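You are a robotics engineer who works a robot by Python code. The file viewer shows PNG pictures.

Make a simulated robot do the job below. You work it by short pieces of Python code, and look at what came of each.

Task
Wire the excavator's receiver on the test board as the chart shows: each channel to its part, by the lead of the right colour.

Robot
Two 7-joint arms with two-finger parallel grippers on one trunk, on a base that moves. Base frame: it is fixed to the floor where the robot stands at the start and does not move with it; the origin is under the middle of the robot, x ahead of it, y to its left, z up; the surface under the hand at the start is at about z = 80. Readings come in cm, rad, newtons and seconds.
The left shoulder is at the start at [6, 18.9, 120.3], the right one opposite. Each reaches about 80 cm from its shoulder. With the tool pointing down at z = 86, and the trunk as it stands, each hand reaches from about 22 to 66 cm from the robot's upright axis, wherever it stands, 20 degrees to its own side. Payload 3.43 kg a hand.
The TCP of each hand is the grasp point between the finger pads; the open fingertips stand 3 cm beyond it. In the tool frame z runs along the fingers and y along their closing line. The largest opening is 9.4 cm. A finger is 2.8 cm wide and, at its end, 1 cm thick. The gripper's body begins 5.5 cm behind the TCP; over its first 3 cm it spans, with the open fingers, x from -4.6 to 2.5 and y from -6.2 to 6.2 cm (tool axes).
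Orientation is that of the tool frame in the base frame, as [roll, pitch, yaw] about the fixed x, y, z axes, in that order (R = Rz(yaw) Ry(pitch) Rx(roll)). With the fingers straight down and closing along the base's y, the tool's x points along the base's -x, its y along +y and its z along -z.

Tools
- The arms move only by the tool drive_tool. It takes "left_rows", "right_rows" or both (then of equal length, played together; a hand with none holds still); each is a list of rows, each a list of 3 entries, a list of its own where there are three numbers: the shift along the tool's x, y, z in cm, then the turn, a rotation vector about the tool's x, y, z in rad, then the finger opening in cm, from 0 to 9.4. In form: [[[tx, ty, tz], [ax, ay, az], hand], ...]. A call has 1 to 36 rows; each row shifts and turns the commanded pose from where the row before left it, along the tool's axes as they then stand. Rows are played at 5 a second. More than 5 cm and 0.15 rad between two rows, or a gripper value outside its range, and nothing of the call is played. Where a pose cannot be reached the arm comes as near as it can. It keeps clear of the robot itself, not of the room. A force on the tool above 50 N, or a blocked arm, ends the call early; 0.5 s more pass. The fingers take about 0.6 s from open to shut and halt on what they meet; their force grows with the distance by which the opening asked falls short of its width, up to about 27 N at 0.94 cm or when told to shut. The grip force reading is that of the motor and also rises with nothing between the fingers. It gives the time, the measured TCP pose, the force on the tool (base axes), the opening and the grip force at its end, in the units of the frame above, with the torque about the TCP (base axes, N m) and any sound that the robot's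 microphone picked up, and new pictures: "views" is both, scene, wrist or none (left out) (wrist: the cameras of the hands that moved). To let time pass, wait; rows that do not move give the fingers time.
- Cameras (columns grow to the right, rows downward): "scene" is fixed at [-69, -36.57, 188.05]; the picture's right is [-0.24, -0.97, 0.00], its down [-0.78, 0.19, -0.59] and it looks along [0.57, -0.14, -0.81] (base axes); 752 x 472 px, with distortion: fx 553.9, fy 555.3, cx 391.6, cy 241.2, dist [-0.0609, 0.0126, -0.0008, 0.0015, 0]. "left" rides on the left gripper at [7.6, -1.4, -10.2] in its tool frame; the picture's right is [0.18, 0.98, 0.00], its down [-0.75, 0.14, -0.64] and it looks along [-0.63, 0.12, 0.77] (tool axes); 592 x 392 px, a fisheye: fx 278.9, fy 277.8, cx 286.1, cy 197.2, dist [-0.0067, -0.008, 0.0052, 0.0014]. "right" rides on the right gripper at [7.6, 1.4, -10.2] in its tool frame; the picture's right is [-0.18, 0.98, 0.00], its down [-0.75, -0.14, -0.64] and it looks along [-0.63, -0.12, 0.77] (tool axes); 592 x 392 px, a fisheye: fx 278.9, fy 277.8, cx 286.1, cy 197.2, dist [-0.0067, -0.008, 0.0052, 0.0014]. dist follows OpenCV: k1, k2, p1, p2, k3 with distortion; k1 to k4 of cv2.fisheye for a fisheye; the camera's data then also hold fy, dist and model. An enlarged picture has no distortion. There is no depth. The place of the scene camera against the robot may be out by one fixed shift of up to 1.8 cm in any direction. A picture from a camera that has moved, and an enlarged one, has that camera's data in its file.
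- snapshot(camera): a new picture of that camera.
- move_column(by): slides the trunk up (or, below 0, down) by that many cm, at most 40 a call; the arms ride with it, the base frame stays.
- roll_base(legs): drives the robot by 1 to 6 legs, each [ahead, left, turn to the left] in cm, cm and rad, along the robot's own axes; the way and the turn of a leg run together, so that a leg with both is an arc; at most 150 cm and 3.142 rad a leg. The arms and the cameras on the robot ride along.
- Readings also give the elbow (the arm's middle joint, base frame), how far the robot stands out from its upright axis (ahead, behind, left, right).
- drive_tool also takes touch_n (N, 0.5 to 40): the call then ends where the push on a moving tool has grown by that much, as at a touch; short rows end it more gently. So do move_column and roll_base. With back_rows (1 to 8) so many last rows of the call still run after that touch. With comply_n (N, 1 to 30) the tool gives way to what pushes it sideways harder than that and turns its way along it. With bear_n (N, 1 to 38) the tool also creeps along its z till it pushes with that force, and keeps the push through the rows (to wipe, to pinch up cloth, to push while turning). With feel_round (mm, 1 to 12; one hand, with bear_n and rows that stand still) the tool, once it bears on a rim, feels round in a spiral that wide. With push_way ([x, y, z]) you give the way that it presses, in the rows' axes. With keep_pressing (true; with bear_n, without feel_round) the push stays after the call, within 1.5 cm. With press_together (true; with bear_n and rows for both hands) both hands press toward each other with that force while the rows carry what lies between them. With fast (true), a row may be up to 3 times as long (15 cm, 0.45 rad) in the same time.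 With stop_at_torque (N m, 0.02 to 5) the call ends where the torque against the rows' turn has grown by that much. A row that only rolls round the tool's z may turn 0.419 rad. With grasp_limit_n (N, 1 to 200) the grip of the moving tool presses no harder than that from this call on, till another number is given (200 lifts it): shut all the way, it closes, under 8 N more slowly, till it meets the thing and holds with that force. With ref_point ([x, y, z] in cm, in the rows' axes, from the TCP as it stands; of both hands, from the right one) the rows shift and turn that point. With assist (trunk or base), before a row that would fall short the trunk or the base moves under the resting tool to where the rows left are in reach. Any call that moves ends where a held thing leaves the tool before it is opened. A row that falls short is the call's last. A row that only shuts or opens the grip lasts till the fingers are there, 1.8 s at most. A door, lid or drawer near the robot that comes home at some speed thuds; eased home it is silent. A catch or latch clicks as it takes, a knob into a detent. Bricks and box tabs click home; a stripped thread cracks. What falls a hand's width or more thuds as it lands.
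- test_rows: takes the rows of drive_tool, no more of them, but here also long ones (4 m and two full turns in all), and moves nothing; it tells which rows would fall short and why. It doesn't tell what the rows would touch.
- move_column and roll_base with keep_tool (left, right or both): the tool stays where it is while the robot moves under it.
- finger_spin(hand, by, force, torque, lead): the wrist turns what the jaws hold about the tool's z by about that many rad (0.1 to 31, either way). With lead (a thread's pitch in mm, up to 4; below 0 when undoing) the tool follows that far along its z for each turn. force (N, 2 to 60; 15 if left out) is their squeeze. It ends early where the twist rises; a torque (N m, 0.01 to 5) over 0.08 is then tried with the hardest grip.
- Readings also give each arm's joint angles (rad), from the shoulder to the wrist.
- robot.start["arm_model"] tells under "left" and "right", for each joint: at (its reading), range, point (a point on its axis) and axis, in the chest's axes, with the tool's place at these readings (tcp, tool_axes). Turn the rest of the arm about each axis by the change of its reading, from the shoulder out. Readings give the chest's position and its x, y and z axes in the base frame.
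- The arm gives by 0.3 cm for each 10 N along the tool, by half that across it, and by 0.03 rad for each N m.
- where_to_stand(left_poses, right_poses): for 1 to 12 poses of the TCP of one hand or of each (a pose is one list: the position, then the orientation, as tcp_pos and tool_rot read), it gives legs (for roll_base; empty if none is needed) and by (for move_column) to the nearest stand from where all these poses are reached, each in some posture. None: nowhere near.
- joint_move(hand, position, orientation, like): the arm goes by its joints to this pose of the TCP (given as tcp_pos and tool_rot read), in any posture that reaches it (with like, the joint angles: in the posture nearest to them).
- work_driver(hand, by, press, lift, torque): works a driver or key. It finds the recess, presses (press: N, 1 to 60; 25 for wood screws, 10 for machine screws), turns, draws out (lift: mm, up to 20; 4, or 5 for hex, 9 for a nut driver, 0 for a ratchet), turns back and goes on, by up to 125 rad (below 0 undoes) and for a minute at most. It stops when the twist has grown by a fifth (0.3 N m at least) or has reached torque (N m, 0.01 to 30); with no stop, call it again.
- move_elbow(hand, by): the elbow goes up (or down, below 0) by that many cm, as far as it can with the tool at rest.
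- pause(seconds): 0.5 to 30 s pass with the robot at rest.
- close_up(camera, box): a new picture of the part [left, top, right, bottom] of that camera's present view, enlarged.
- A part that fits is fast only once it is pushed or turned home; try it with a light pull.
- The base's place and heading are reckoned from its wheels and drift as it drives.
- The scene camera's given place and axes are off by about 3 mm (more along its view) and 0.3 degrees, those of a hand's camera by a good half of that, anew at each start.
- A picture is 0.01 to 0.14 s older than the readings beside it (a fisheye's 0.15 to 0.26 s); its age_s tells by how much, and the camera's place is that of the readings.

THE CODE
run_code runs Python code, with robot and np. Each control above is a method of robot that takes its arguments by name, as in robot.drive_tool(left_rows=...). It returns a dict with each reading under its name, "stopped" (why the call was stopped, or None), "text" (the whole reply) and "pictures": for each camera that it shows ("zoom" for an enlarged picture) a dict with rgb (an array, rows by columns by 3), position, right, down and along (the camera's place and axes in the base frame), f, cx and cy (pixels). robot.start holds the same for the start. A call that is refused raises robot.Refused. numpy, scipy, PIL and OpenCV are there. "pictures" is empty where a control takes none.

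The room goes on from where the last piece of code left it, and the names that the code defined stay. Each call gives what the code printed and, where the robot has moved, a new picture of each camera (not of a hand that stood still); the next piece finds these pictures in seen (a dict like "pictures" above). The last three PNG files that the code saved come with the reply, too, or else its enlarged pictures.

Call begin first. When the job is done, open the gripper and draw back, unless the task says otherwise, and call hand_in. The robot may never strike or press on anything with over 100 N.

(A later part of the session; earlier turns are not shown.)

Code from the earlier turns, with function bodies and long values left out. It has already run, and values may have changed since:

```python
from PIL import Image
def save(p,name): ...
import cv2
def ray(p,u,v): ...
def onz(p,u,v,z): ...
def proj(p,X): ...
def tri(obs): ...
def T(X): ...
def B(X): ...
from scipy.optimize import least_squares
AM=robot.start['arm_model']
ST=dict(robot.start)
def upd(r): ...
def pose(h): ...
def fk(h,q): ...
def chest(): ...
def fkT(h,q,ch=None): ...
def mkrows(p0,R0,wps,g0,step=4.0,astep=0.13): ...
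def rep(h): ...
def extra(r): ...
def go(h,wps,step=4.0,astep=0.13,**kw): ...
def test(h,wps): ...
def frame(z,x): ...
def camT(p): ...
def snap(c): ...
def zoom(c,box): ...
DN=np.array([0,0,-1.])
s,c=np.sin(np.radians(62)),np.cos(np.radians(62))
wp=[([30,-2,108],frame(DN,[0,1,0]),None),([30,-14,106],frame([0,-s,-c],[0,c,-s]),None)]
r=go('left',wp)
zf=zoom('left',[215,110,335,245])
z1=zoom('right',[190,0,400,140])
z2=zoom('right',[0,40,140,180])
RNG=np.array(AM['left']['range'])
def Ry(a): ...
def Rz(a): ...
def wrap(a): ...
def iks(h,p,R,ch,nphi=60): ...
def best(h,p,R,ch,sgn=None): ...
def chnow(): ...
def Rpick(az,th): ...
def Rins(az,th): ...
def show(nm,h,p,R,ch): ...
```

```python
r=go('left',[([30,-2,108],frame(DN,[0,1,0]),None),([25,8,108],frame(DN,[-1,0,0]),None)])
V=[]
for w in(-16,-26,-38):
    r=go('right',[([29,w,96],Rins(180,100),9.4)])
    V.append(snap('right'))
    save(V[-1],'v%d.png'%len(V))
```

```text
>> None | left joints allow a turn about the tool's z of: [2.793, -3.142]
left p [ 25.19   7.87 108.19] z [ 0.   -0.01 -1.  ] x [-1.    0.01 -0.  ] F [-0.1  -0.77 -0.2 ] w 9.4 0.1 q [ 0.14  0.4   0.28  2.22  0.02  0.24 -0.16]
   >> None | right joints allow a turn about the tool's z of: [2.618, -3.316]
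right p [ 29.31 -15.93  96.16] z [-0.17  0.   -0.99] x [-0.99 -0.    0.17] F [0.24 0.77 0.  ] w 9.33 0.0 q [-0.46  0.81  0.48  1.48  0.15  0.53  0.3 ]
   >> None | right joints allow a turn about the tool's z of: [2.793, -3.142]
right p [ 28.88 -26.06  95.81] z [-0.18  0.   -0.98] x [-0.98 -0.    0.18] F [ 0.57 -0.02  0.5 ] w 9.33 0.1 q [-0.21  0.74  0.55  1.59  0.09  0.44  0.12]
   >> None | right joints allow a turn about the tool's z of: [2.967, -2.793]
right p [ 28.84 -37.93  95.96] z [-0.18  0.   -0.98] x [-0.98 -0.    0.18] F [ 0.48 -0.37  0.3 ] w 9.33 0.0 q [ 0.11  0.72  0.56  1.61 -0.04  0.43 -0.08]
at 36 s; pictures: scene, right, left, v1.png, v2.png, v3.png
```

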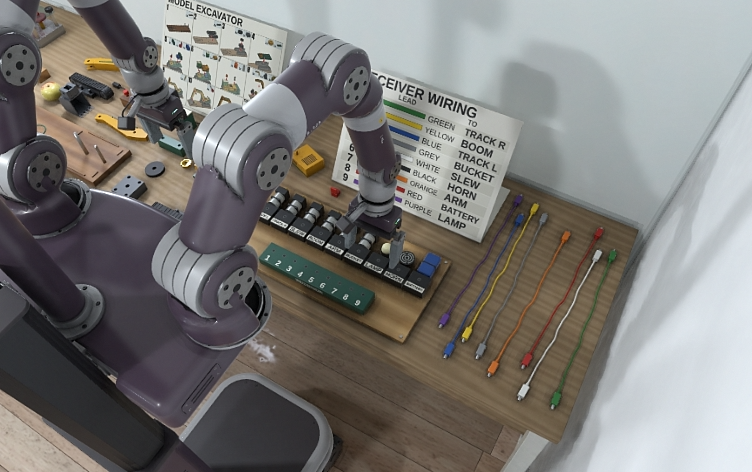

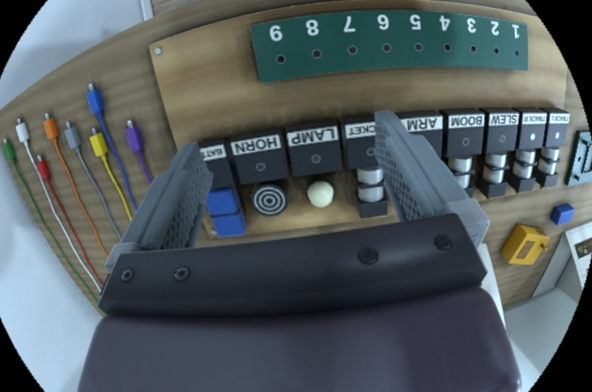

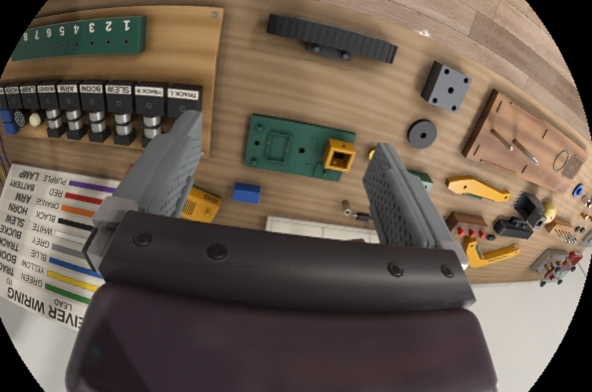

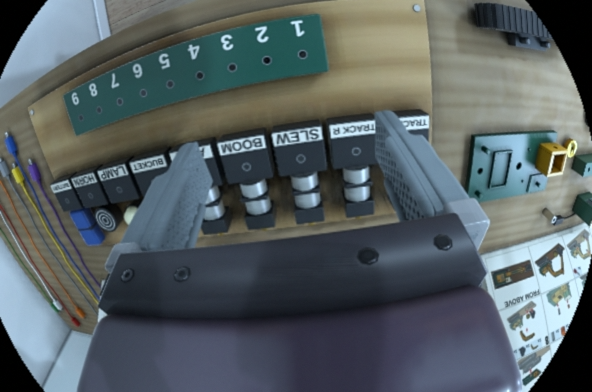

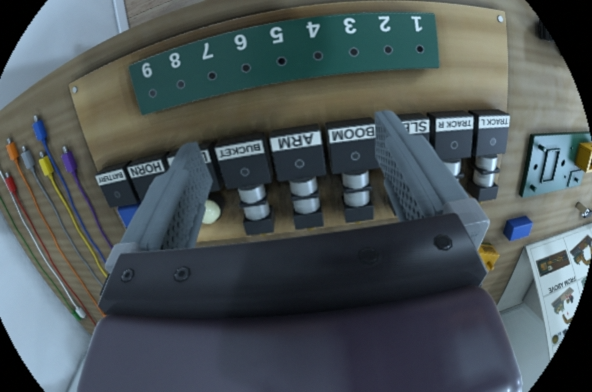

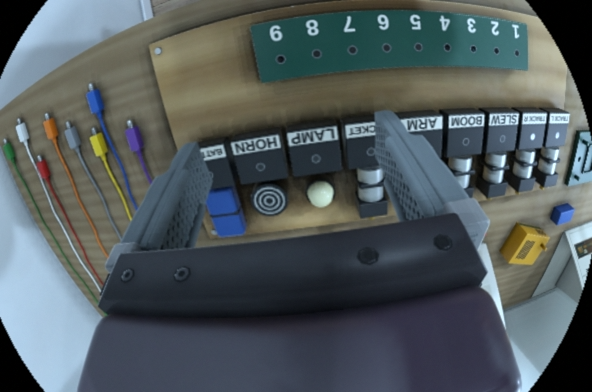

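```python
pr=[[(302,54),(267,60),(232,67),(200,75),(170,84),(143,93),(120,102),(99,110),(81,118)],
    [(420,49),(388,49),(354,51),(318,56),(282,61),(246,68),(212,76),(181,84),(153,93)],
    [(516,53),(496,50),(473,48),(447,47),(418,47),(386,48),(352,50),(316,54),(281,59)]]
for k in range(9):
    X,e=tri([(V[i],*pr[i][k]) for i in range(3)]);print(k+1,X,np.array(e))
print(tri([(V[0],356,151),(V[1],455,144),(V[2],531,137)]))
print(tri([(V[0],246,167),(V[1],355,156),(V[2],464,144)]))
print(tri([(V[0],119,189),(V[2],316,158)]))
print('screw',tri([(V[0],33,112),(V[1],74,90),(V[2],158,51)]))
print('blue',tri([(V[0],10,141),(V[1],40,131),(V[2],95,101)]))
def ortho(p,c,z,half,res=0.02):
    "top view: up = +u, left = +w"
    hu,hw=(half,half) if np.isscalar(half) else half
    us=c[0]+hu-np.arange(int(2*hu/res))*res;ws=c[1]+hw-np.arange(int(2*hw/res))*res
    U,W=np.meshgrid(us,ws,indexing='ij');P=proj(p,np.c_[U.ravel(),W.ravel(),np.full(U.size,z)]).astype(np.float32)
    return cv2.remap(p['rgb'],P[:,0].reshape(U.shape),P[:,1].reshape(U.shape),cv2.INTER_CUBIC),us,ws
def boxaround(p,X,half):
    u,v=proj(p,X)[0];H,W=p['rgb'].shape[:2]
    u=np.clip(u,half,W-half);v=np.clip(v,half,H-half)
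    return [round(u-half),round(v-half),round(u+half),round(v+half)]
z=zoom('right',[60,70,160,170]);save(z,'a.png')
z=zoom('right',[260,10,360,110]);save(z,'b.png')
print({k:v for k,v in z.items() if k!='rgb'})
```

```text
1 [ 23.88 -13.93  84.03] [0.05 0.08 0.04]
2 [ 23.82 -16.86  83.99] [0.11 0.08 0.04]
3 [ 23.78 -19.83  83.99] [0.11 0.09 0.04]
4 [ 23.79 -22.8   83.88] [0.06 0.04 0.05]
5 [ 23.78 -25.79  83.85] [0.09 0.09 0.04]
6 [ 23.76 -28.82  83.81] [0.09 0.09 0.04]
7 [ 23.75 -31.83  83.72] [0.12 0.08 0.05]
8 [ 23.7  -34.88  83.64] [0.12 0.12 0.04]
9 [ 23.68 -37.83  83.69] [0.13 0.09 0.05]
(array([ 33.29, -10.35,  83.84]), [0.06976679639393503, 0.2053467370341501, 0.15453990703865225])
(array([ 33.33, -20.79,  83.76]), [0.06379290247664268, 0.19152409790002867, 0.20715233568302815])
(array([ 33.07, -36.34,  83.71]), [0.012527378453575674, 0.012527378453583524])
screw (array([ 19.73, -49.67,  81.16]), [0.19695551747270693, 0.15184854357966618, 0.08849479318214072])
blue (array([ 21.97, -60.19,  80.25]), [0.29637190035261346, 0.22036134259715562, 0.0821276884108182])
{'position': array([ 23.2 , -36.6 , 107.74]), 'right': array([ 0.18,  0.98, -0.03]), 'down': array([ 0.85, -0.14,  0.5 ]), 'along': array([ 0.49, -0.12, -0.86]), 'f': 1177.6, 'cx': 169.8, 'cy': 975.6, 'age_s': 0.184}
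at 36 s; pictures: a.png, b.png
```

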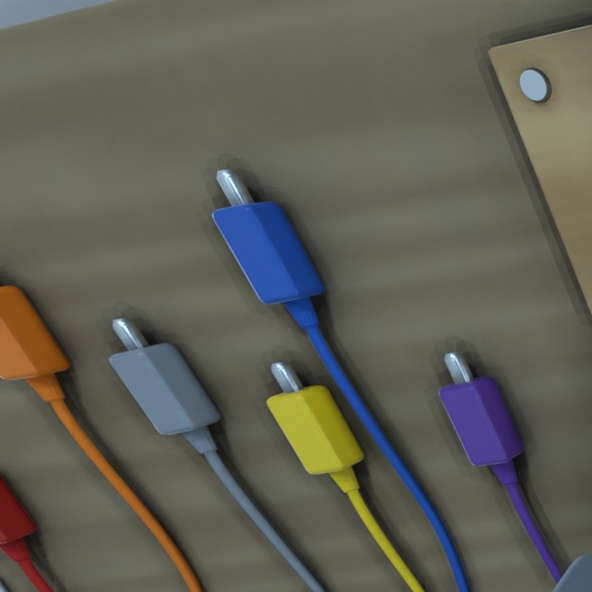

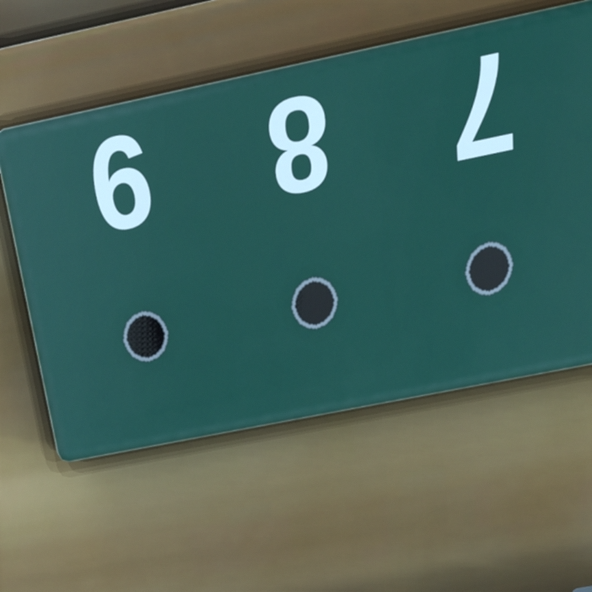

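```python
print(onz(z2,247,0,0),onz(z2,398,315,0),'table corner',onz(z2,41,412,80))
r=go('right',[([29,-34,108],frame(DN,[-1,0,0]),None)])
r=upd(robot.roll_base(legs=[[0,-32,0],[7,0,0]]));extra(r);print(ST['robot x, y, heading'],chnow())
rep('left');rep('right')
```

```text
[-42.07 -88.89   0.  ] [ -0.38 -87.86   0.  ] table corner [ 15.34 -86.36  80.  ]
   >> None | right joints allow a turn about the tool's z of: [2.967, -2.967]
right p [ 29.   -34.15 108.18] z [ 0. -0. -1.] x [-1.  0. -0.] F [ 0.6  -0.94  0.3 ] w 9.33 0.0 q [ 0.    0.3   0.53  1.89 -0.01  0.43 -0.01]
[-33.82, -31.18, -0.775] (array([ -3.14, -46.09, 128.35]), np.float64(-0.020693554481100336))
left p [ 31.96 -24.   108.05] z [ 0. -0. -1.] x [-1.  0. -0.] F [-0.07 -0.07 -0.5 ] w 9.4 0.1 q [ 0.14  0.38  0.27  2.22  0.02  0.27 -0.14]
right p [ 35.6  -66.02 108.12] z [-0.   -0.01 -1.  ] x [-1.  0.  0.] F [0.23 0.63 0.1 ] w 9.33 0.0 q [ 0.    0.3   0.53  1.89 -0.01  0.43 -0.01]
at 40 s; pictures: scene, right, left
```

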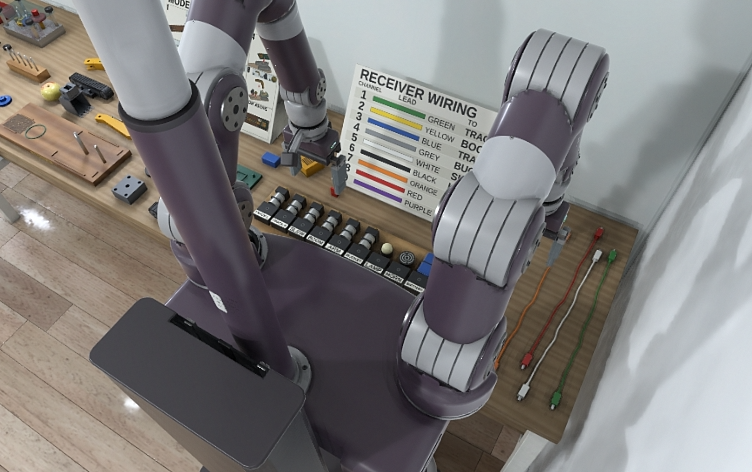

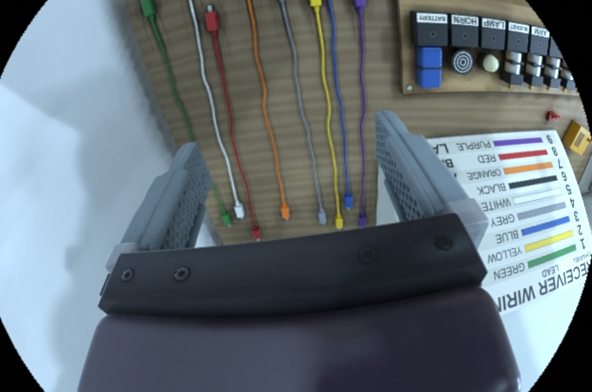

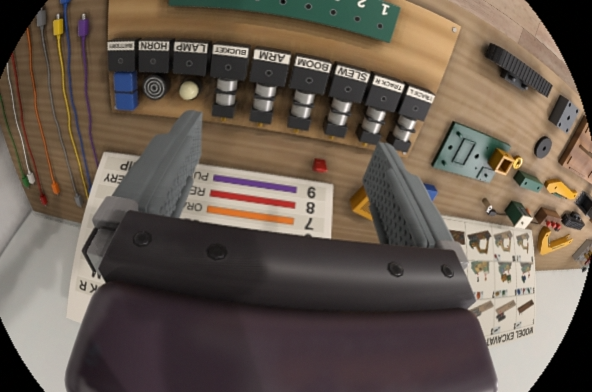

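```python
r=upd(robot.roll_base(legs=[[6,0,0.02]]));extra(r);print(ST['robot x, y, heading'],chnow())
THP=50
wp=[([30,-60,98],Rpick(180,20),None),([26.5,-60,90],Rpick(180,THP),3.0)]
show('NP','right',[26,-60,83],Rpick(180,THP),chnow())
test('right',wp)
```

```text
[-30.07, -35.15, -0.752] (array([  2.93, -46.13, 128.49]), np.float64(-0.0018070324025873461))
NP             r    0.13 [-0.15  1.55  0.16  1.48  0.16  0.83 -0.01]   ----                                           
every row is in reach
at 42 s; pictures: scene, right, left
```

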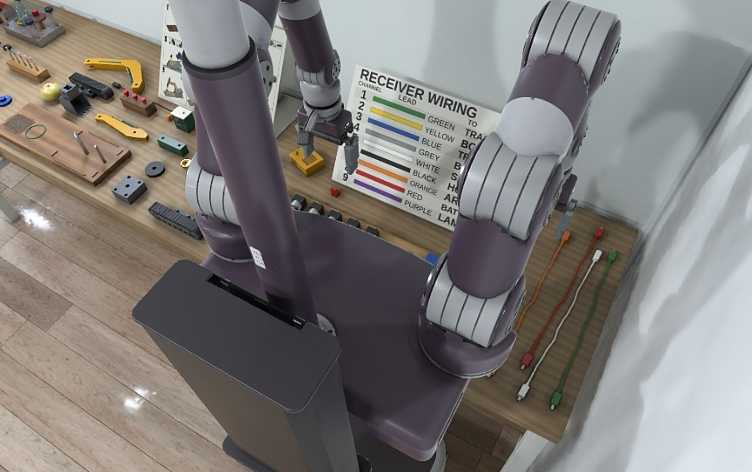

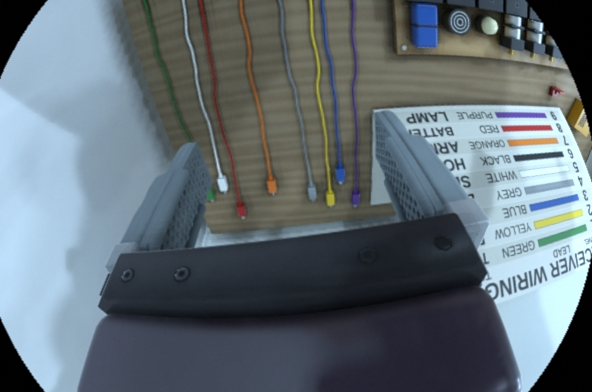

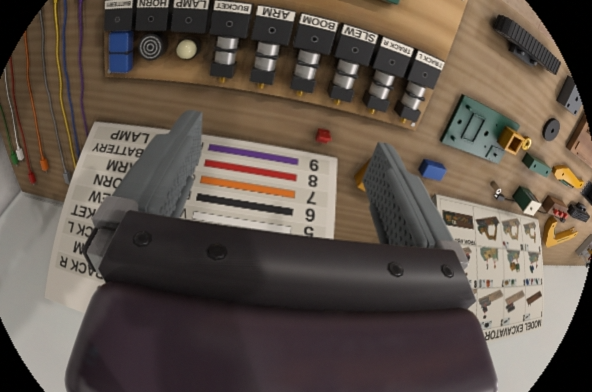

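```python
r=go('right',[([30,-60,98],Rpick(180,20),None),([26.5,-66,90],Rpick(180,THP),3.0)])
pa=snap('right');za=zoom('right',boxaround(pa,[23.5,-60,80.6],50));save(za,'a.png')
r=go('right',[([24,-59,90],Rpick(180,THP),3.0)])
pb=snap('right');zb=zoom('right',boxaround(pb,[23.5,-60,80.6],50));save(zb,'b.png')
```

```text
>> None | right joints allow a turn about the tool's z of: [2.967, -2.967]
right p [ 26.2  -66.13  89.98] z [-0.77 -0.   -0.64] x [-0.64 -0.    0.77] F [0.08 0.21 0.3 ] w 3.05 0.0 q [ 0.03  1.11  0.58  1.45 -0.03  0.88 -0.  ]
   >> None | right joints allow a turn about the tool's z of: [2.967, -2.967]
right p [ 24.03 -59.03  90.07] z [-0.77  0.   -0.64] x [-0.64  0.    0.77] F [-0.19  0.64  0.9 ] w 3.05 0.1 q [-0.19  1.09  0.61  1.49  0.2   0.84 -0.01]
at 46 s; pictures: scene, right, a.png, b.png
```

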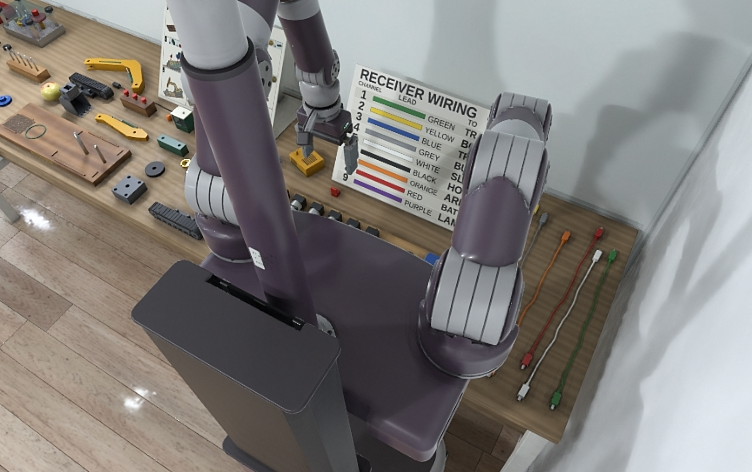

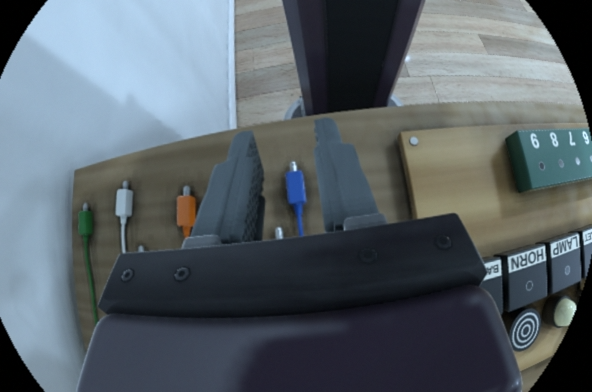

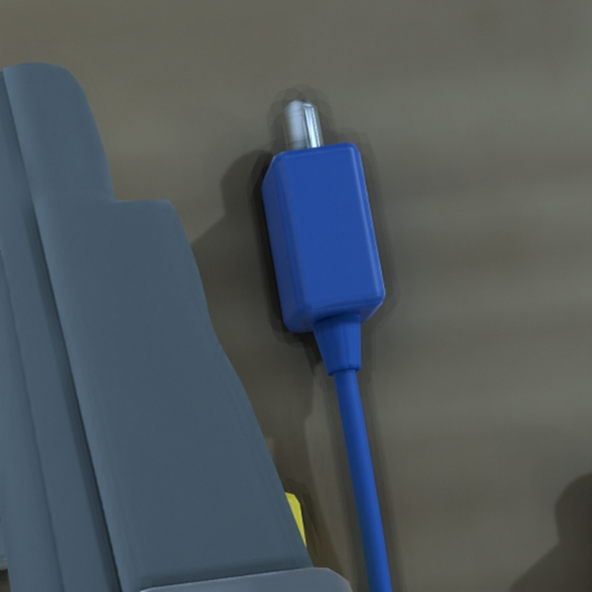

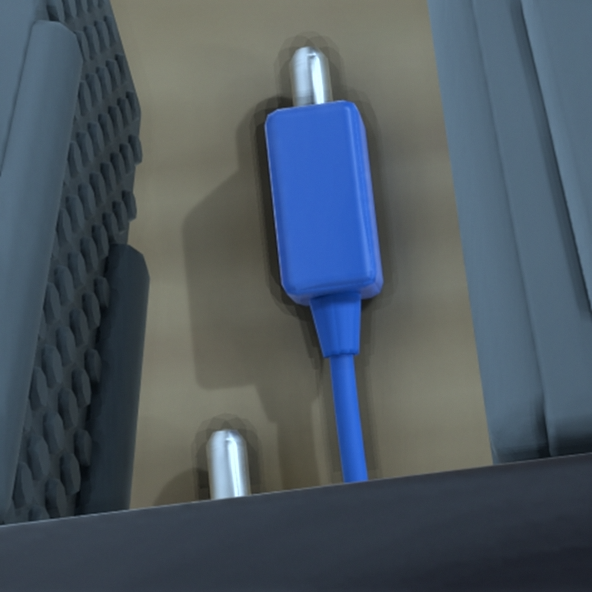

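```python
F=dict(tip=((299,101),(307,48)),rel=((343,372),(342,354)),FL=((275,153),(266,112)),FR=((357,144),(349,101)),RR=((385,297),(371,279)),RL=((299,311),(284,291)))
for k,(a,b) in F.items(): print(k,*tri([(za,*a),(zb,*b)]))
print(tri([(za,287,325),(za,287,325),(zb,295,303)]))
im,us,ws=ortho(zb,[23,-60],80.7,3,0.01);Image.fromarray(im).save('a.png');print(us[0],ws[0])
im,us,ws=ortho(zb,[23,-60],81.4,3,0.01);Image.fromarray(im).save('b.png')
```

```text
tip [ 20.49 -59.28  81.75] [0.10543865004287448, 0.10543865004287656]
rel [ 24.66 -59.35  81.57] [0.11599306847347741, 0.11599306847348277]
FL [ 21.43 -59.88  82.25] [0.10746298180439284, 0.10746298180439058]
FR [ 21.52 -58.77  82.38] [0.13270377529883282, 0.13270377529883098]
RR [ 23.85 -58.8   82.37] [0.10980025028785817, 0.10980025028785777]
RL [ 23.82 -59.94  82.18] [0.11097120261763084, 0.11097120261762615]
(array([ 23.83, -59.92,  81.26]), [0.04570846914261404, 0.04570846914261404, 0.0914169382852226])
26.0 -57.0
at 46 s; pictures: a.png, b.png
```

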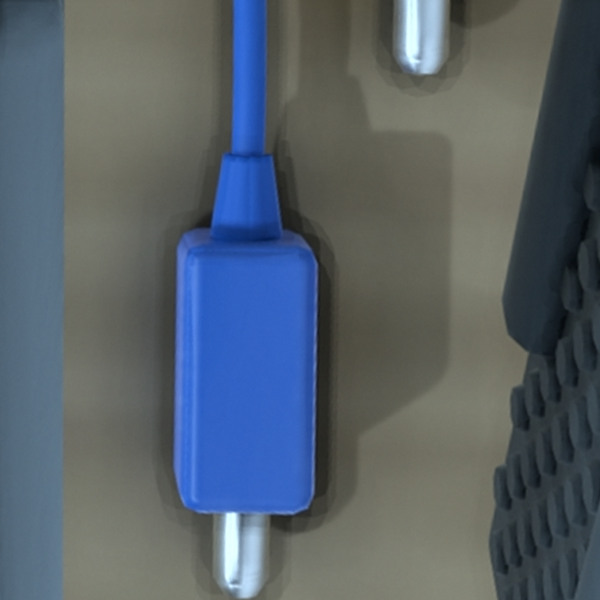

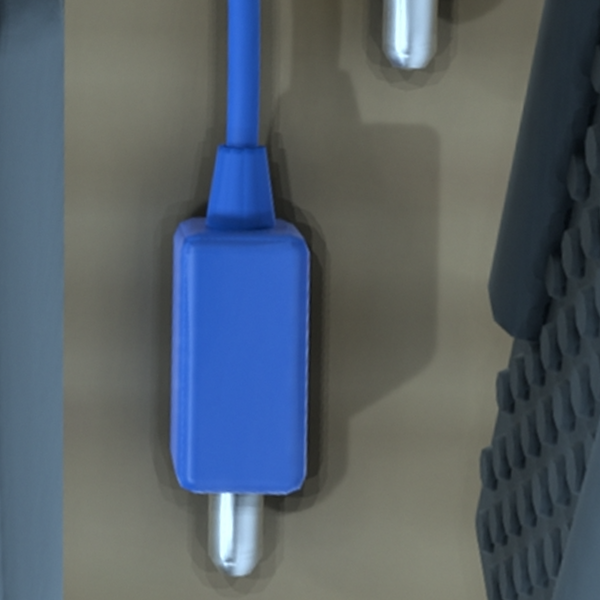

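```python
def blob(z,col,tol=60):
    im=z['rgb'].astype(int);m=(im[...,2]-im[...,0]>90).astype(np.uint8)
    m=cv2.morphologyEx(m,cv2.MORPH_OPEN,np.ones((55,55),np.uint8))
    ys,xs=np.nonzero(m);return xs.mean(),ys.mean()
np.set_printoptions(precision=3)
print('zb',zb['position'],zb['along'],blob(zb,0),onz(zb,*blob(zb,0),81))
print('za',za['position'],za['along'],blob(za,0),onz(za,*blob(za,0),81))
bx=boxaround(pb,[23.5,-60,80.6],50)
for i in range(4):
    r=upd(robot.pause(seconds=0.5))
    z=zoom('right',bx);print(ST['t'],pose('right')[0],ST['right_tool_rot'],z['position'],z['along'],np.array(blob(z,0)),onz(z,*blob(z,0),81))
```

```text
zb [ 27.045 -57.668 102.55 ] [-0.184 -0.119 -0.976] (np.float64(322.62008387169897), np.float64(199.8795761078998)) [ 22.331 -59.424  81.   ]
za [ 29.206 -64.663 102.53 ] [-0.181 -0.115 -0.977] (np.float64(328.9011253395421), np.float64(226.83306169965076)) [ 22.378 -58.983  81.   ]
46.2 [ 23.999 -58.991  90.08 ] [3.141, -0.875, 2.387] [ 27.032 -57.639 102.56 ] [-0.184 -0.118 -0.976] [323.234 197.44 ] [ 22.277 -59.361  81.   ]
46.7 [ 23.999 -58.991  90.08 ] [3.141, -0.875, 2.387] [ 27.032 -57.639 102.56 ] [-0.184 -0.118 -0.976] [324.602 196.55 ] [ 22.267 -59.341  81.   ]
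47.2 [ 24.005 -58.998  90.08 ] [3.141, -0.875, 2.387] [ 27.032 -57.639 102.56 ] [-0.184 -0.118 -0.976] [324.623 196.591] [ 22.268 -59.341  81.   ]
47.8 [ 24.005 -58.998  90.08 ] [3.141, -0.875, 2.387] [ 27.032 -57.639 102.56 ] [-0.184 -0.118 -0.976] [324.862 197.151] [ 22.276 -59.339  81.   ]
at 48 s; pictures: scene, 056_zoom.png, 058_zoom.png, 060_zoom.png
```

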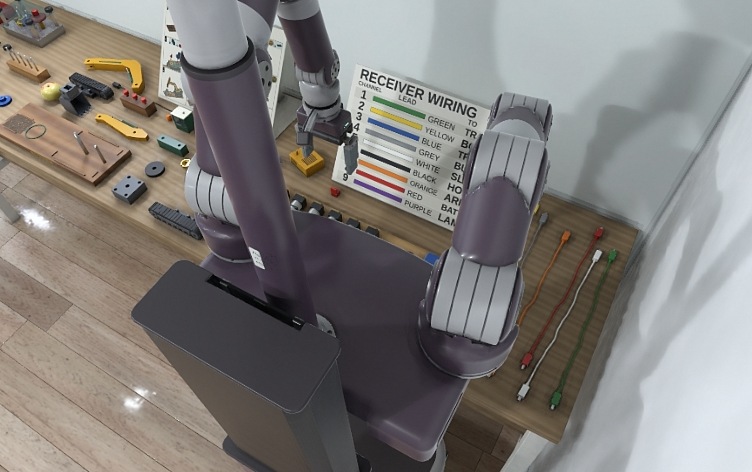

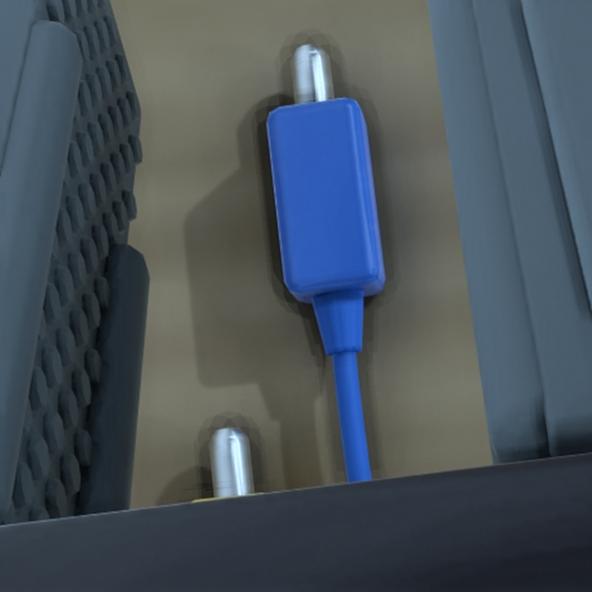

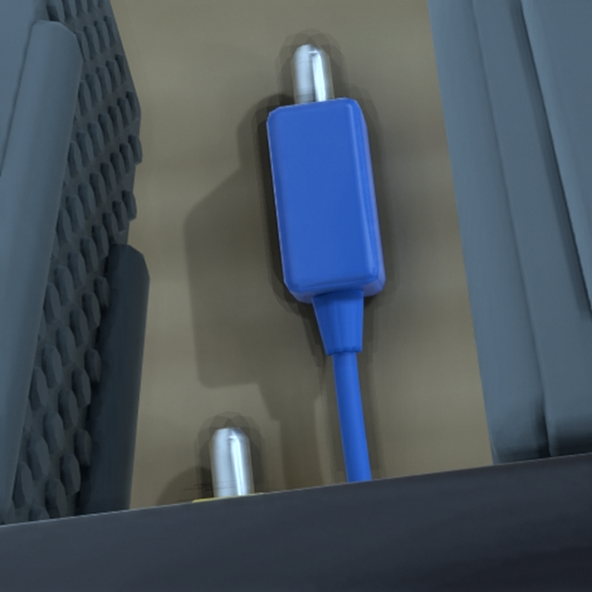

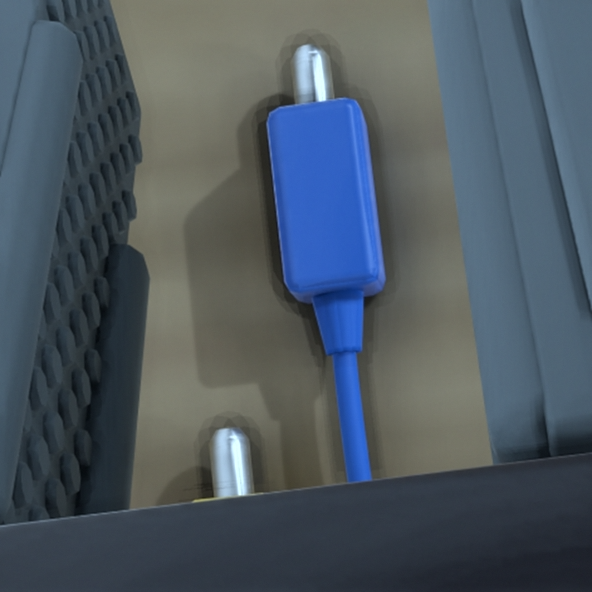

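```python
QUIET=True
def settle(t=0.6): upd(robot.pause(seconds=t))
obs=[]
for P in([26.5,-66,90],[24,-59,90],[26.5,-66,90],[24,-59,90],[26,-54,90],[26,-60,86],[26,-60,88],[24,-60,86]):
    r=go('right',[(P,Rpick(180,THP),4.0)]);settle()
    p=snap('right');z=zoom('right',boxaround(p,[22.5,-59.3,81],50));b=blob(z,0);obs.append((z,*b));print('     ->',pose('right')[0],onz(z,*b,81))
print(tri(obs))
save(z,'a.png')
```

```text
>> None | right joints allow a turn about the tool's z of: [2.967, -2.967]
right p [ 26.498 -65.835  90.06 ] z [-0.762 -0.002 -0.648] x [-0.648 -0.001  0.762] F [-0.063  0.214  0.   ] w 4.07 0.0 q [ 0.023  1.108  0.572  1.438 -0.026  0.887  0.   ]
     -> [ 26.525 -65.878  90.05 ] [ 22.061 -59.008  81.   ]
   >> None | right joints allow a turn about the tool's z of: [2.967, -2.967]
right p [ 24.012 -59.005  89.88 ] z [-0.768 -0.005 -0.641] x [-0.641  0.002  0.768] F [-0.005 -0.141  0.7  ] w 4.07 0.1 q [-0.194  1.094  0.611  1.477  0.192  0.834 -0.005]
     -> [ 24.057 -59.141  89.84 ] [ 22.277 -59.189  81.   ]
   >> None | right joints allow a turn about the tool's z of: [2.967, -2.967]
right p [ 26.453 -65.89   89.97 ] z [-0.767  0.001 -0.642] x [-0.642  0.001  0.767] F [-0.278  0.151  0.4  ] w 4.07 0.0 q [ 0.023  1.115  0.574  1.433 -0.024  0.894  0.   ]
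     -> [ 26.452 -65.932  90.02 ] [ 22.226 -59.044  81.   ]
   >> None | right joints allow a turn about the tool's z of: [2.967, -2.967]
right p [ 23.973 -59.11   90.13 ] z [-0.763 -0.005 -0.646] x [-0.646 -0.001  0.763] F [-0.21   0.078  0.   ] w 4.07 0.1 q [-0.195  1.08   0.616  1.484  0.192  0.829 -0.007]
     -> [ 24.019 -59.027  89.95 ] [ 22.086 -59.315  81.   ]
   >> None | right joints allow a turn about the tool's z of: [2.967, -2.967]
right p [ 25.865 -53.969  89.98 ] z [-0.763 -0.006 -0.646] x [-0.646 -0.002  0.763] F [ 0.141 -0.005 -0.7  ] w 4.07 0.0 q [-0.33   1.129  0.557  1.395  0.307  0.927  0.026]
code18:5: RuntimeWarning: Mean of empty slice.
  ys,xs=np.nonzero(m);return xs.mean(),ys.mean()
numpy/_core/_methods.py:144: RuntimeWarning: invalid value encountered in scalar divide
  ret = ret.dtype.type(ret / rcount)
     -> [ 25.864 -53.997  90.02 ] [nan nan nan]
   >> None | right joints allow a turn about the tool's z of: [2.967, -2.967]
right p [ 25.888 -59.785  85.98 ] z [-0.771 -0.002 -0.637] x [-0.637  0.003  0.771] F [0.454 0.833 0.3  ] w 4.07 0.0 q [-0.157  1.262  0.557  1.304  0.15   0.895  0.009]
     -> [ 25.923 -59.808  85.97 ] [ 22.106 -59.25   81.   ]
   >> None | right joints allow a turn about the tool's z of: [2.967, -2.967]
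right p [ 26.133 -60.268  87.96 ] z [-0.762 -0.    -0.647] x [-0.647  0.     0.762] F [ 0.058 -0.356  0.4  ] w 4.07 0.0 q [-0.147  1.18   0.572  1.372  0.143  0.883  0.003]
     -> [ 26.133 -60.268  87.92 ] [ 22.066 -59.205  81.   ]
   >> None | right joints allow a turn about the tool's z of: [2.967, -2.967]
right p [ 24.007 -59.762  85.8  ] z [-0.765  0.    -0.644] x [-0.644  0.001  0.765] F [-0.058  0.356  0.4  ] w 4.07 0.1 q [-0.168  1.23   0.6    1.356  0.169  0.826 -0.009]
     -> [ 24.064 -59.955  85.99 ] [ 22.27  -59.129  81.   ]
(array([nan, nan, nan]), [nan, nan, nan, nan, nan, nan, nan, nan])
at 60 s; pictures: scene, right, a.png
```

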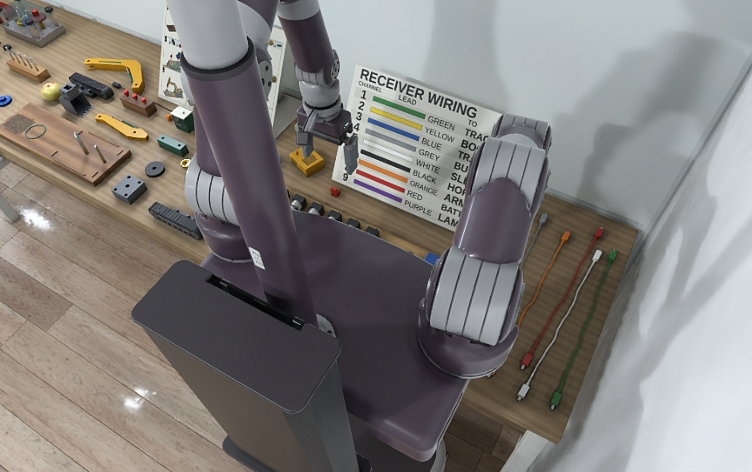

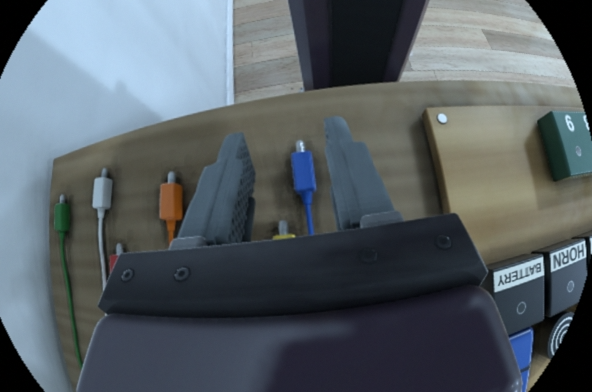

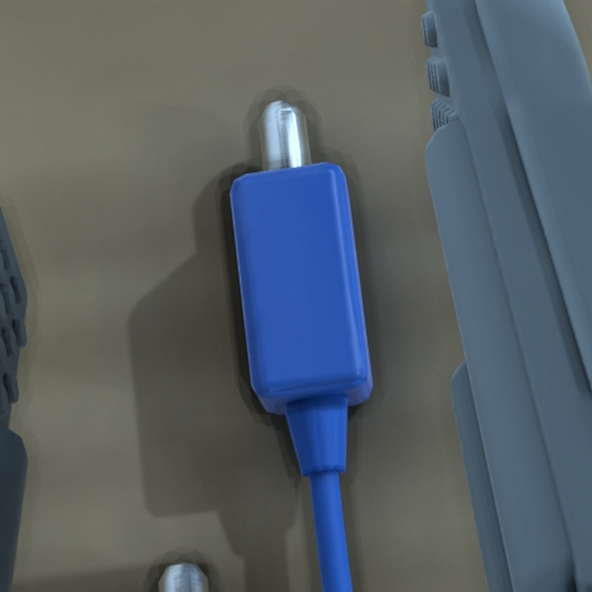

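```python
def extra(r):
    ks=('t:','left_','right_','trunk travel','robot x','stands out','chest','left joints allow','right joints allow')
    ls=[l for l in r['text'].split('\n') if l.strip() and not l.startswith(ks)]
    if r.get('stopped') or ls: print('   >>',r.get('stopped'),'|',' | '.join(ls))
print(tri([o for o in obs if np.isfinite(o[1])]))
Rn=Rpick(180,THP)
def C1(h):
    p,R=pose(h);return p+3*R[:,2]-1.4*R[:,0]
off=3*Rn[:,2]-1.4*Rn[:,0];print(off)
r=go('right',[(np.array([22.9,-59.2,83])-off,Rn,3.2)]);settle()
r=go('right',[(np.array([22.9,-59.2,81.2])-off,Rn,None)],step=1,touch_n=3);settle()
print(C1('right'))
p=snap('right');z=zoom('right',boxaround(p,[22.3,-59.2,81],50));save(z,'a.png')
```

```text
(array([ 22.352, -59.184,  81.634]), [0.07006099773080286, 0.07728833653752523, 0.08652286896155333, 0.14710014664305884, 0.03618530361405543, 0.05400394153268388, 0.12032357007283027])
[-1.398  0.    -3.001]
right p [ 24.149 -59.151  86.   ] z [-0.765  0.    -0.644] x [-0.644  0.001  0.765] F [-0.853 -0.112  0.   ] w 3.23 0.1 q [-0.192  1.23   0.595  1.353  0.194  0.834 -0.007]
right p [ 24.366 -59.018  84.27 ] z [-0.765  0.    -0.644] x [-0.644  0.001  0.765] F [-0.103 -0.916  0.1  ] w 3.23 0.0 q [-0.19   1.297  0.579  1.292  0.19   0.843 -0.005]
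[ 22.958 -59.031  81.317]
at 63 s; pictures: scene, right, a.png
```

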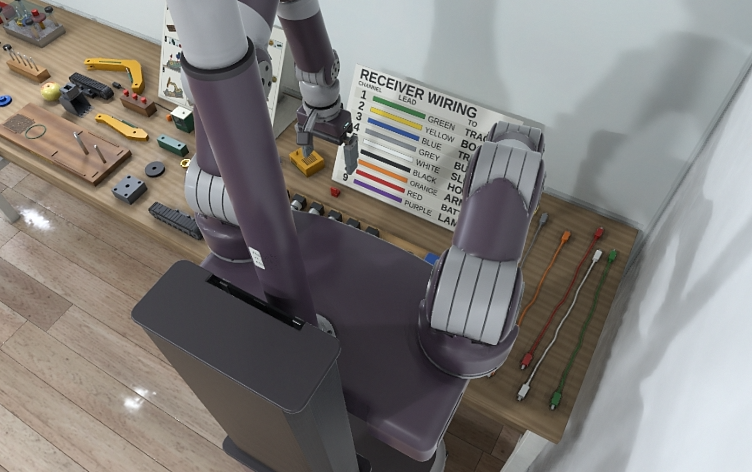

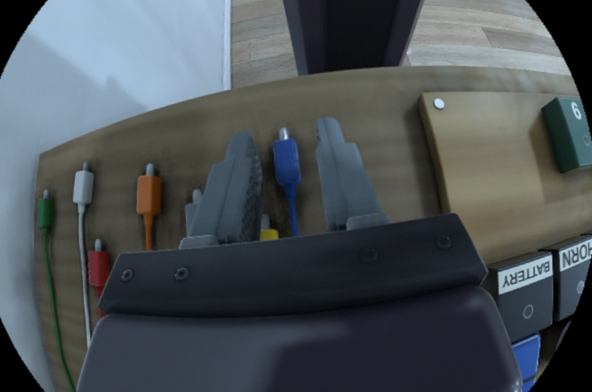

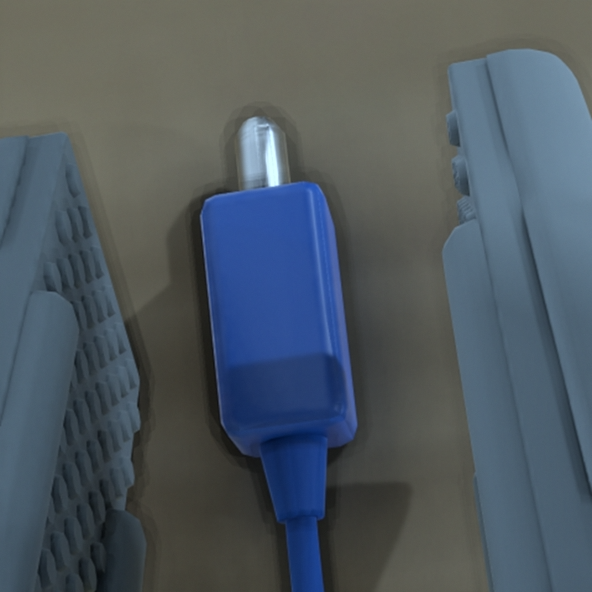

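```python
p,R=pose('right')
r=go('right',[(p+[0,-0.1,-1.9],None,None)],step=0.15,touch_n=2.5);settle()
print(C1('right'),T(ST['right_force']))
p=snap('right');z=zoom('right',boxaround(p,[22.3,-59.2,81],50));save(z,'a.png')
```

```text
>> stopped in row 12 (right hand): the force on the tool changed by as much as was asked; the commanded pose now lies on the row's line, as far along as the tool got | stopped in row 12 (right hand): the force on the tool changed by as much as was asked; the commanded pose now lies on the row's line, as far along as the tool got
right p [ 24.309 -59.221  83.06 ] z [-0.765  0.    -0.644] x [-0.644  0.001  0.765] F [ 0.56  -0.161  0.1  ] w 3.23 0.0 q [-0.185  1.344  0.571  1.253  0.185  0.845 -0.005]
[ 22.976 -59.269  80.061] [ 0.326 -0.79   0.5  ]
at 67 s; pictures: scene, right, a.png
```

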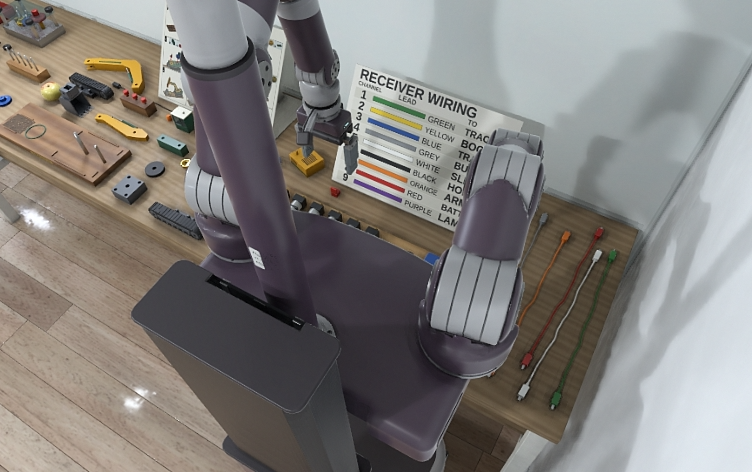

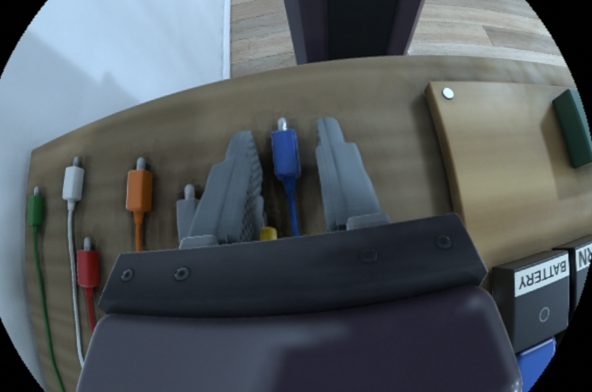

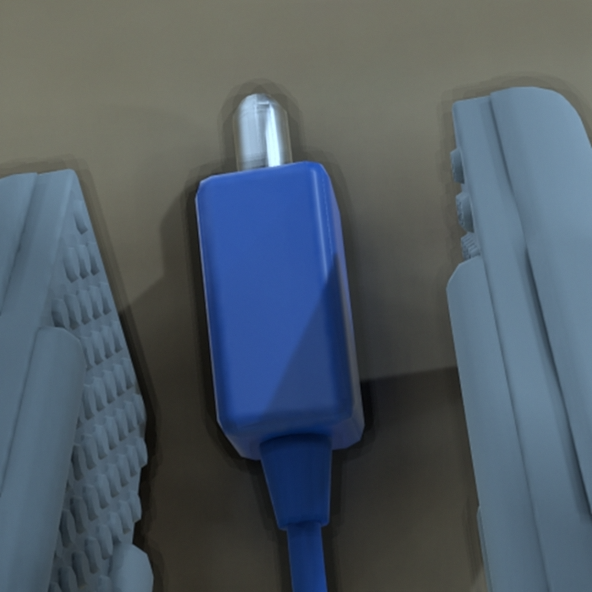

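```python
ZT=80.05
zpick=z
p,R=pose('right');print('cam in tool',R.T@(z['position']-p),R.T@z['right'],R.T@z['down'],R.T@z['along'])
DIM=dict(W=1.25,H=1.25,L=2.5,r=0.12,pl=1.0,pr=0.25,rl=0.8,r0=0.33,r1=0.23)
def sph(n=60):
    i=np.arange(n)+0.5;ph=np.arccos(1-2*i/n);t=np.pi*(1+5**.5)*i
    return np.vstack([np.c_[np.cos(t)*np.sin(ph),np.sin(t)*np.sin(ph),np.cos(ph)],np.eye(3),-np.eye(3)])
SP=sph(150)
def plugparts(D=None):
    "plug axes: z toward the pin, origin in the middle of the body's front face"
    D=D or DIM;r=D['r']
    body=np.vstack([np.array([sx*(D['H']/2-r),sy*(D['W']/2-r),zz])+r*SP for sx in(-1,1) for sy in(-1,1) for zz in(-r,-D['L']+r)])
    t=np.linspace(0,2*np.pi,32,endpoint=False);ring=lambda rr,zz:np.c_[rr*np.cos(t),rr*np.sin(t),np.full(32,zz)]
    pin=np.vstack([ring(D['pr'],0),ring(D['pr'],D['pl']-0.2),ring(D['pr']*0.55,D['pl'])])
    rel=np.vstack([ring(D['r0'],-D['L']),ring(D['r1'],-D['L']-D['rl'])])
    return body,pin,rel
def overlay(z,P,Rp,D=None,im=None,col=(255,0,255)):
    im=z['rgb'].copy() if im is None else im
    for part in plugparts(D):
        h=cv2.convexHull((proj(z,part@Rp.T+P)*16).astype(np.int32));cv2.polylines(im,[h],True,col,1,cv2.LINE_AA,4)
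    return im
def sv(im,n): Image.fromarray(im).save(n)
# key points: tip, relief end, top face corners
def lying(x,D): 
    a=np.array([np.cos(x[2]),np.sin(x[2]),0]);return np.array([x[0],x[1],ZT+D['H']/2]),frame(a,[0,0,1])
def supp(z,pts,n): return np.max(proj(z,pts)@n)
def nrm(a,b):
    d=np.array(b,float)-a;n=np.array([d[1],-d[0]]);return n/np.linalg.norm(n)
lines=[(0,(215,176),(305,162)),(0,(217,420),(196,200)),(0,(340,212),(364,425)),(0,(345,446),(255,459)),(1,(240,96),(275,91)),(1,(238,165),(233,120)),(1,(287,120),(291,158)),(2,(325,524),(282,529)),(2,(277,520),(262,462)),(2,(333,455),(329,518))]
def res(x):
    D=dict(DIM,W=x[3],H=x[3],L=x[4],pl=x[5],pr=x[6],rl=x[7]);P,Rp=lying(x,D);parts=plugparts(D);o=[]
    for k,a,b in lines:
        n=nrm(a,b);o.append(supp(z,parts[k]@Rp.T+P,n)-(np.array(a)+b)@n/2)
    return np.array(o)
s=least_squares(res,[21,-59.2,np.pi,1.25,2.5,1,0.25,0.8]);print(s.x,s.fun)
x=s.x;D=dict(DIM,W=x[3],H=x[3],L=x[4],pl=x[5],pr=x[6],rl=x[7]);sv(overlay(z,*lying(x,D),D),'a.png')
```

```text
cam in tool [  7.583   1.386 -10.217] [-0.183  0.983  0.001] [-0.752 -0.139 -0.645] [-0.634 -0.119  0.765]
[ 20.967 -59.346   3.126   1.305   2.576   0.988   0.268   0.831] [-0.001  0.24  -0.22   0.001 -0.    -0.149  0.149  0.537 -1.741 -1.58 ]
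at 67 s; pictures: a.png
```

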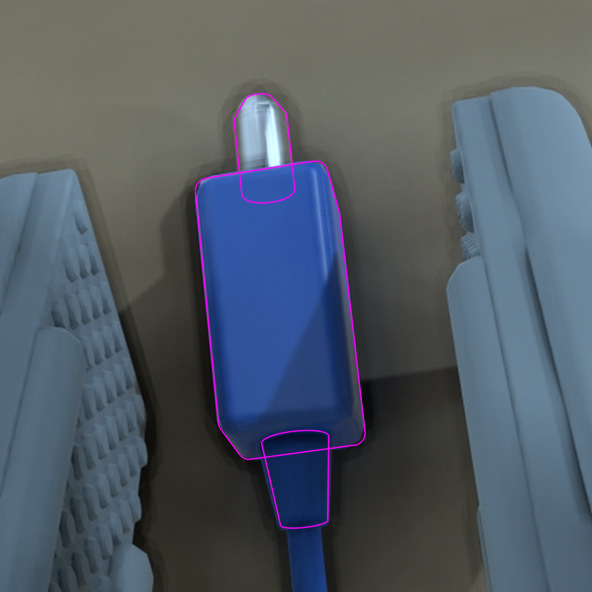

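```python
DIM.update(W=1.3,H=1.3,L=2.59,pr=0.27,pl=1.0,rl=0.82,r0=0.35,r1=0.25)
p,R=pose('right')
r=go('right',[(p+[0.12,-0.08,0.08],None,None),(None,None,0.0)]);settle()
z=zoom('right',boxaround(snap('right'),[22.3,-59.2,81],50));save(z,'a.png')
p,R=pose('right')
r=go('right',[(p+[2,0,8],None,None)],step=1.5);settle()
z=zoom('right',[235,105,335,205]);save(z,'b.png')
```

```text
right p [ 24.48  -59.375  83.05 ] z [-0.769  0.004 -0.639] x [-0.639 -0.006  0.769] F [ 0.828 -0.595  0.1  ] w 1.21 27.9 q [-0.178  1.351  0.564  1.243  0.183  0.859 -0.012]
right p [ 26.55  -59.264  91.12 ] z [-0.766  0.004 -0.643] x [-0.643 -0.006  0.766] F [ 0.068 -0.073 -1.   ] w 1.21 26.9 q [-0.171  1.077  0.578  1.442  0.168  0.915  0.002]
at 70 s; pictures: scene, right, a.png, b.png
```

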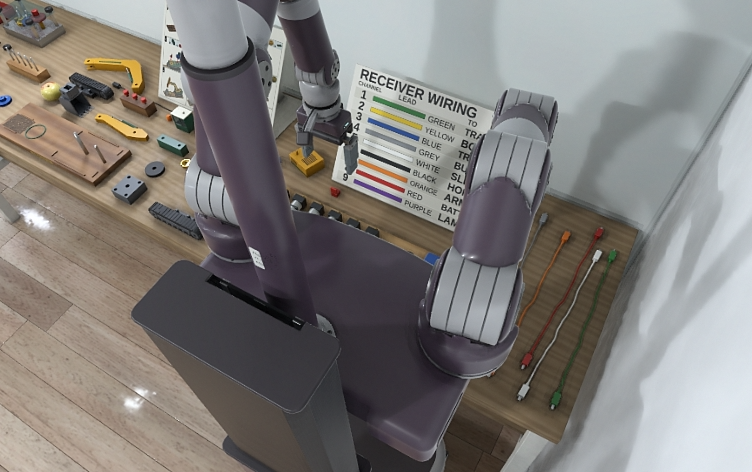

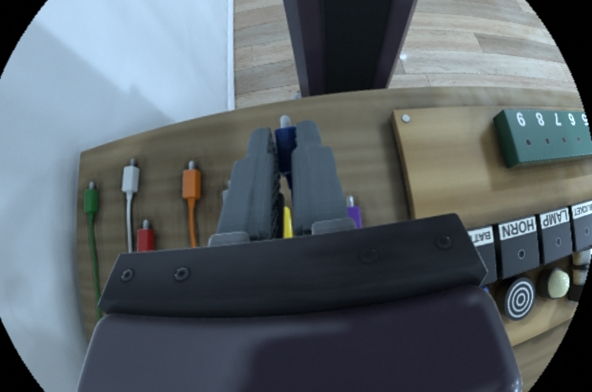

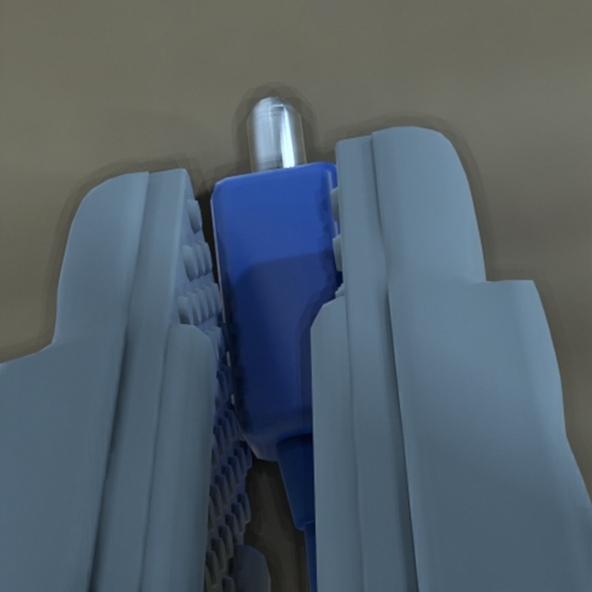

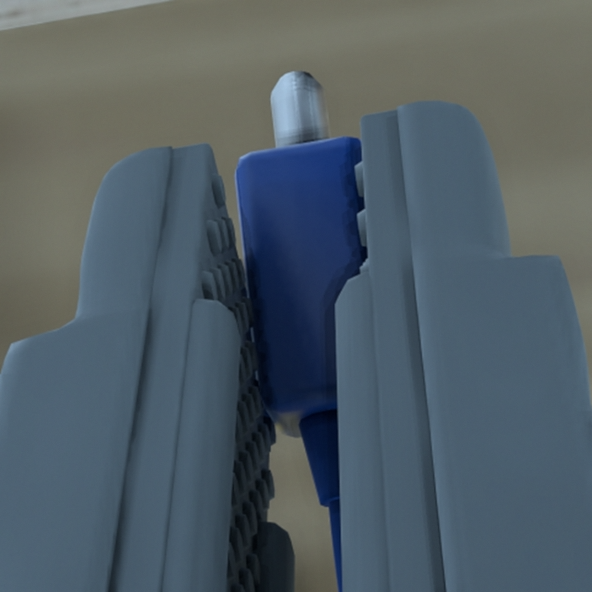

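```python
zhold=z
r=go('right',[([32,-60,98],Rpick(180,25),None)],step=1.5,astep=0.08)
r=upd(robot.move_column(by=10));extra(r)
r=go('left',[([38,-22,112],Rins(90,90),None),([36,-27,102],Rins(90,50),None)])
settle()
```

```text
right p [ 31.951 -60.202  98.18 ] z [-0.423  0.002 -0.906] x [-0.906  0.003  0.423] F [0.005 0.141 0.   ] w 1.21 26.7 q [-0.154  0.618  0.635  1.751  0.12   0.572  0.038]
left p [ 35.902 -26.916 102.05 ] z [-0.002 -0.647 -0.762] x [ 0.006  0.762 -0.647] F [-0.068  0.073  0.3  ] w 9.4 0.1 q [ 0.463  0.618  1.093  1.337  1.018  0.749 -3.025]
at 79 s; pictures: scene, right, left
```

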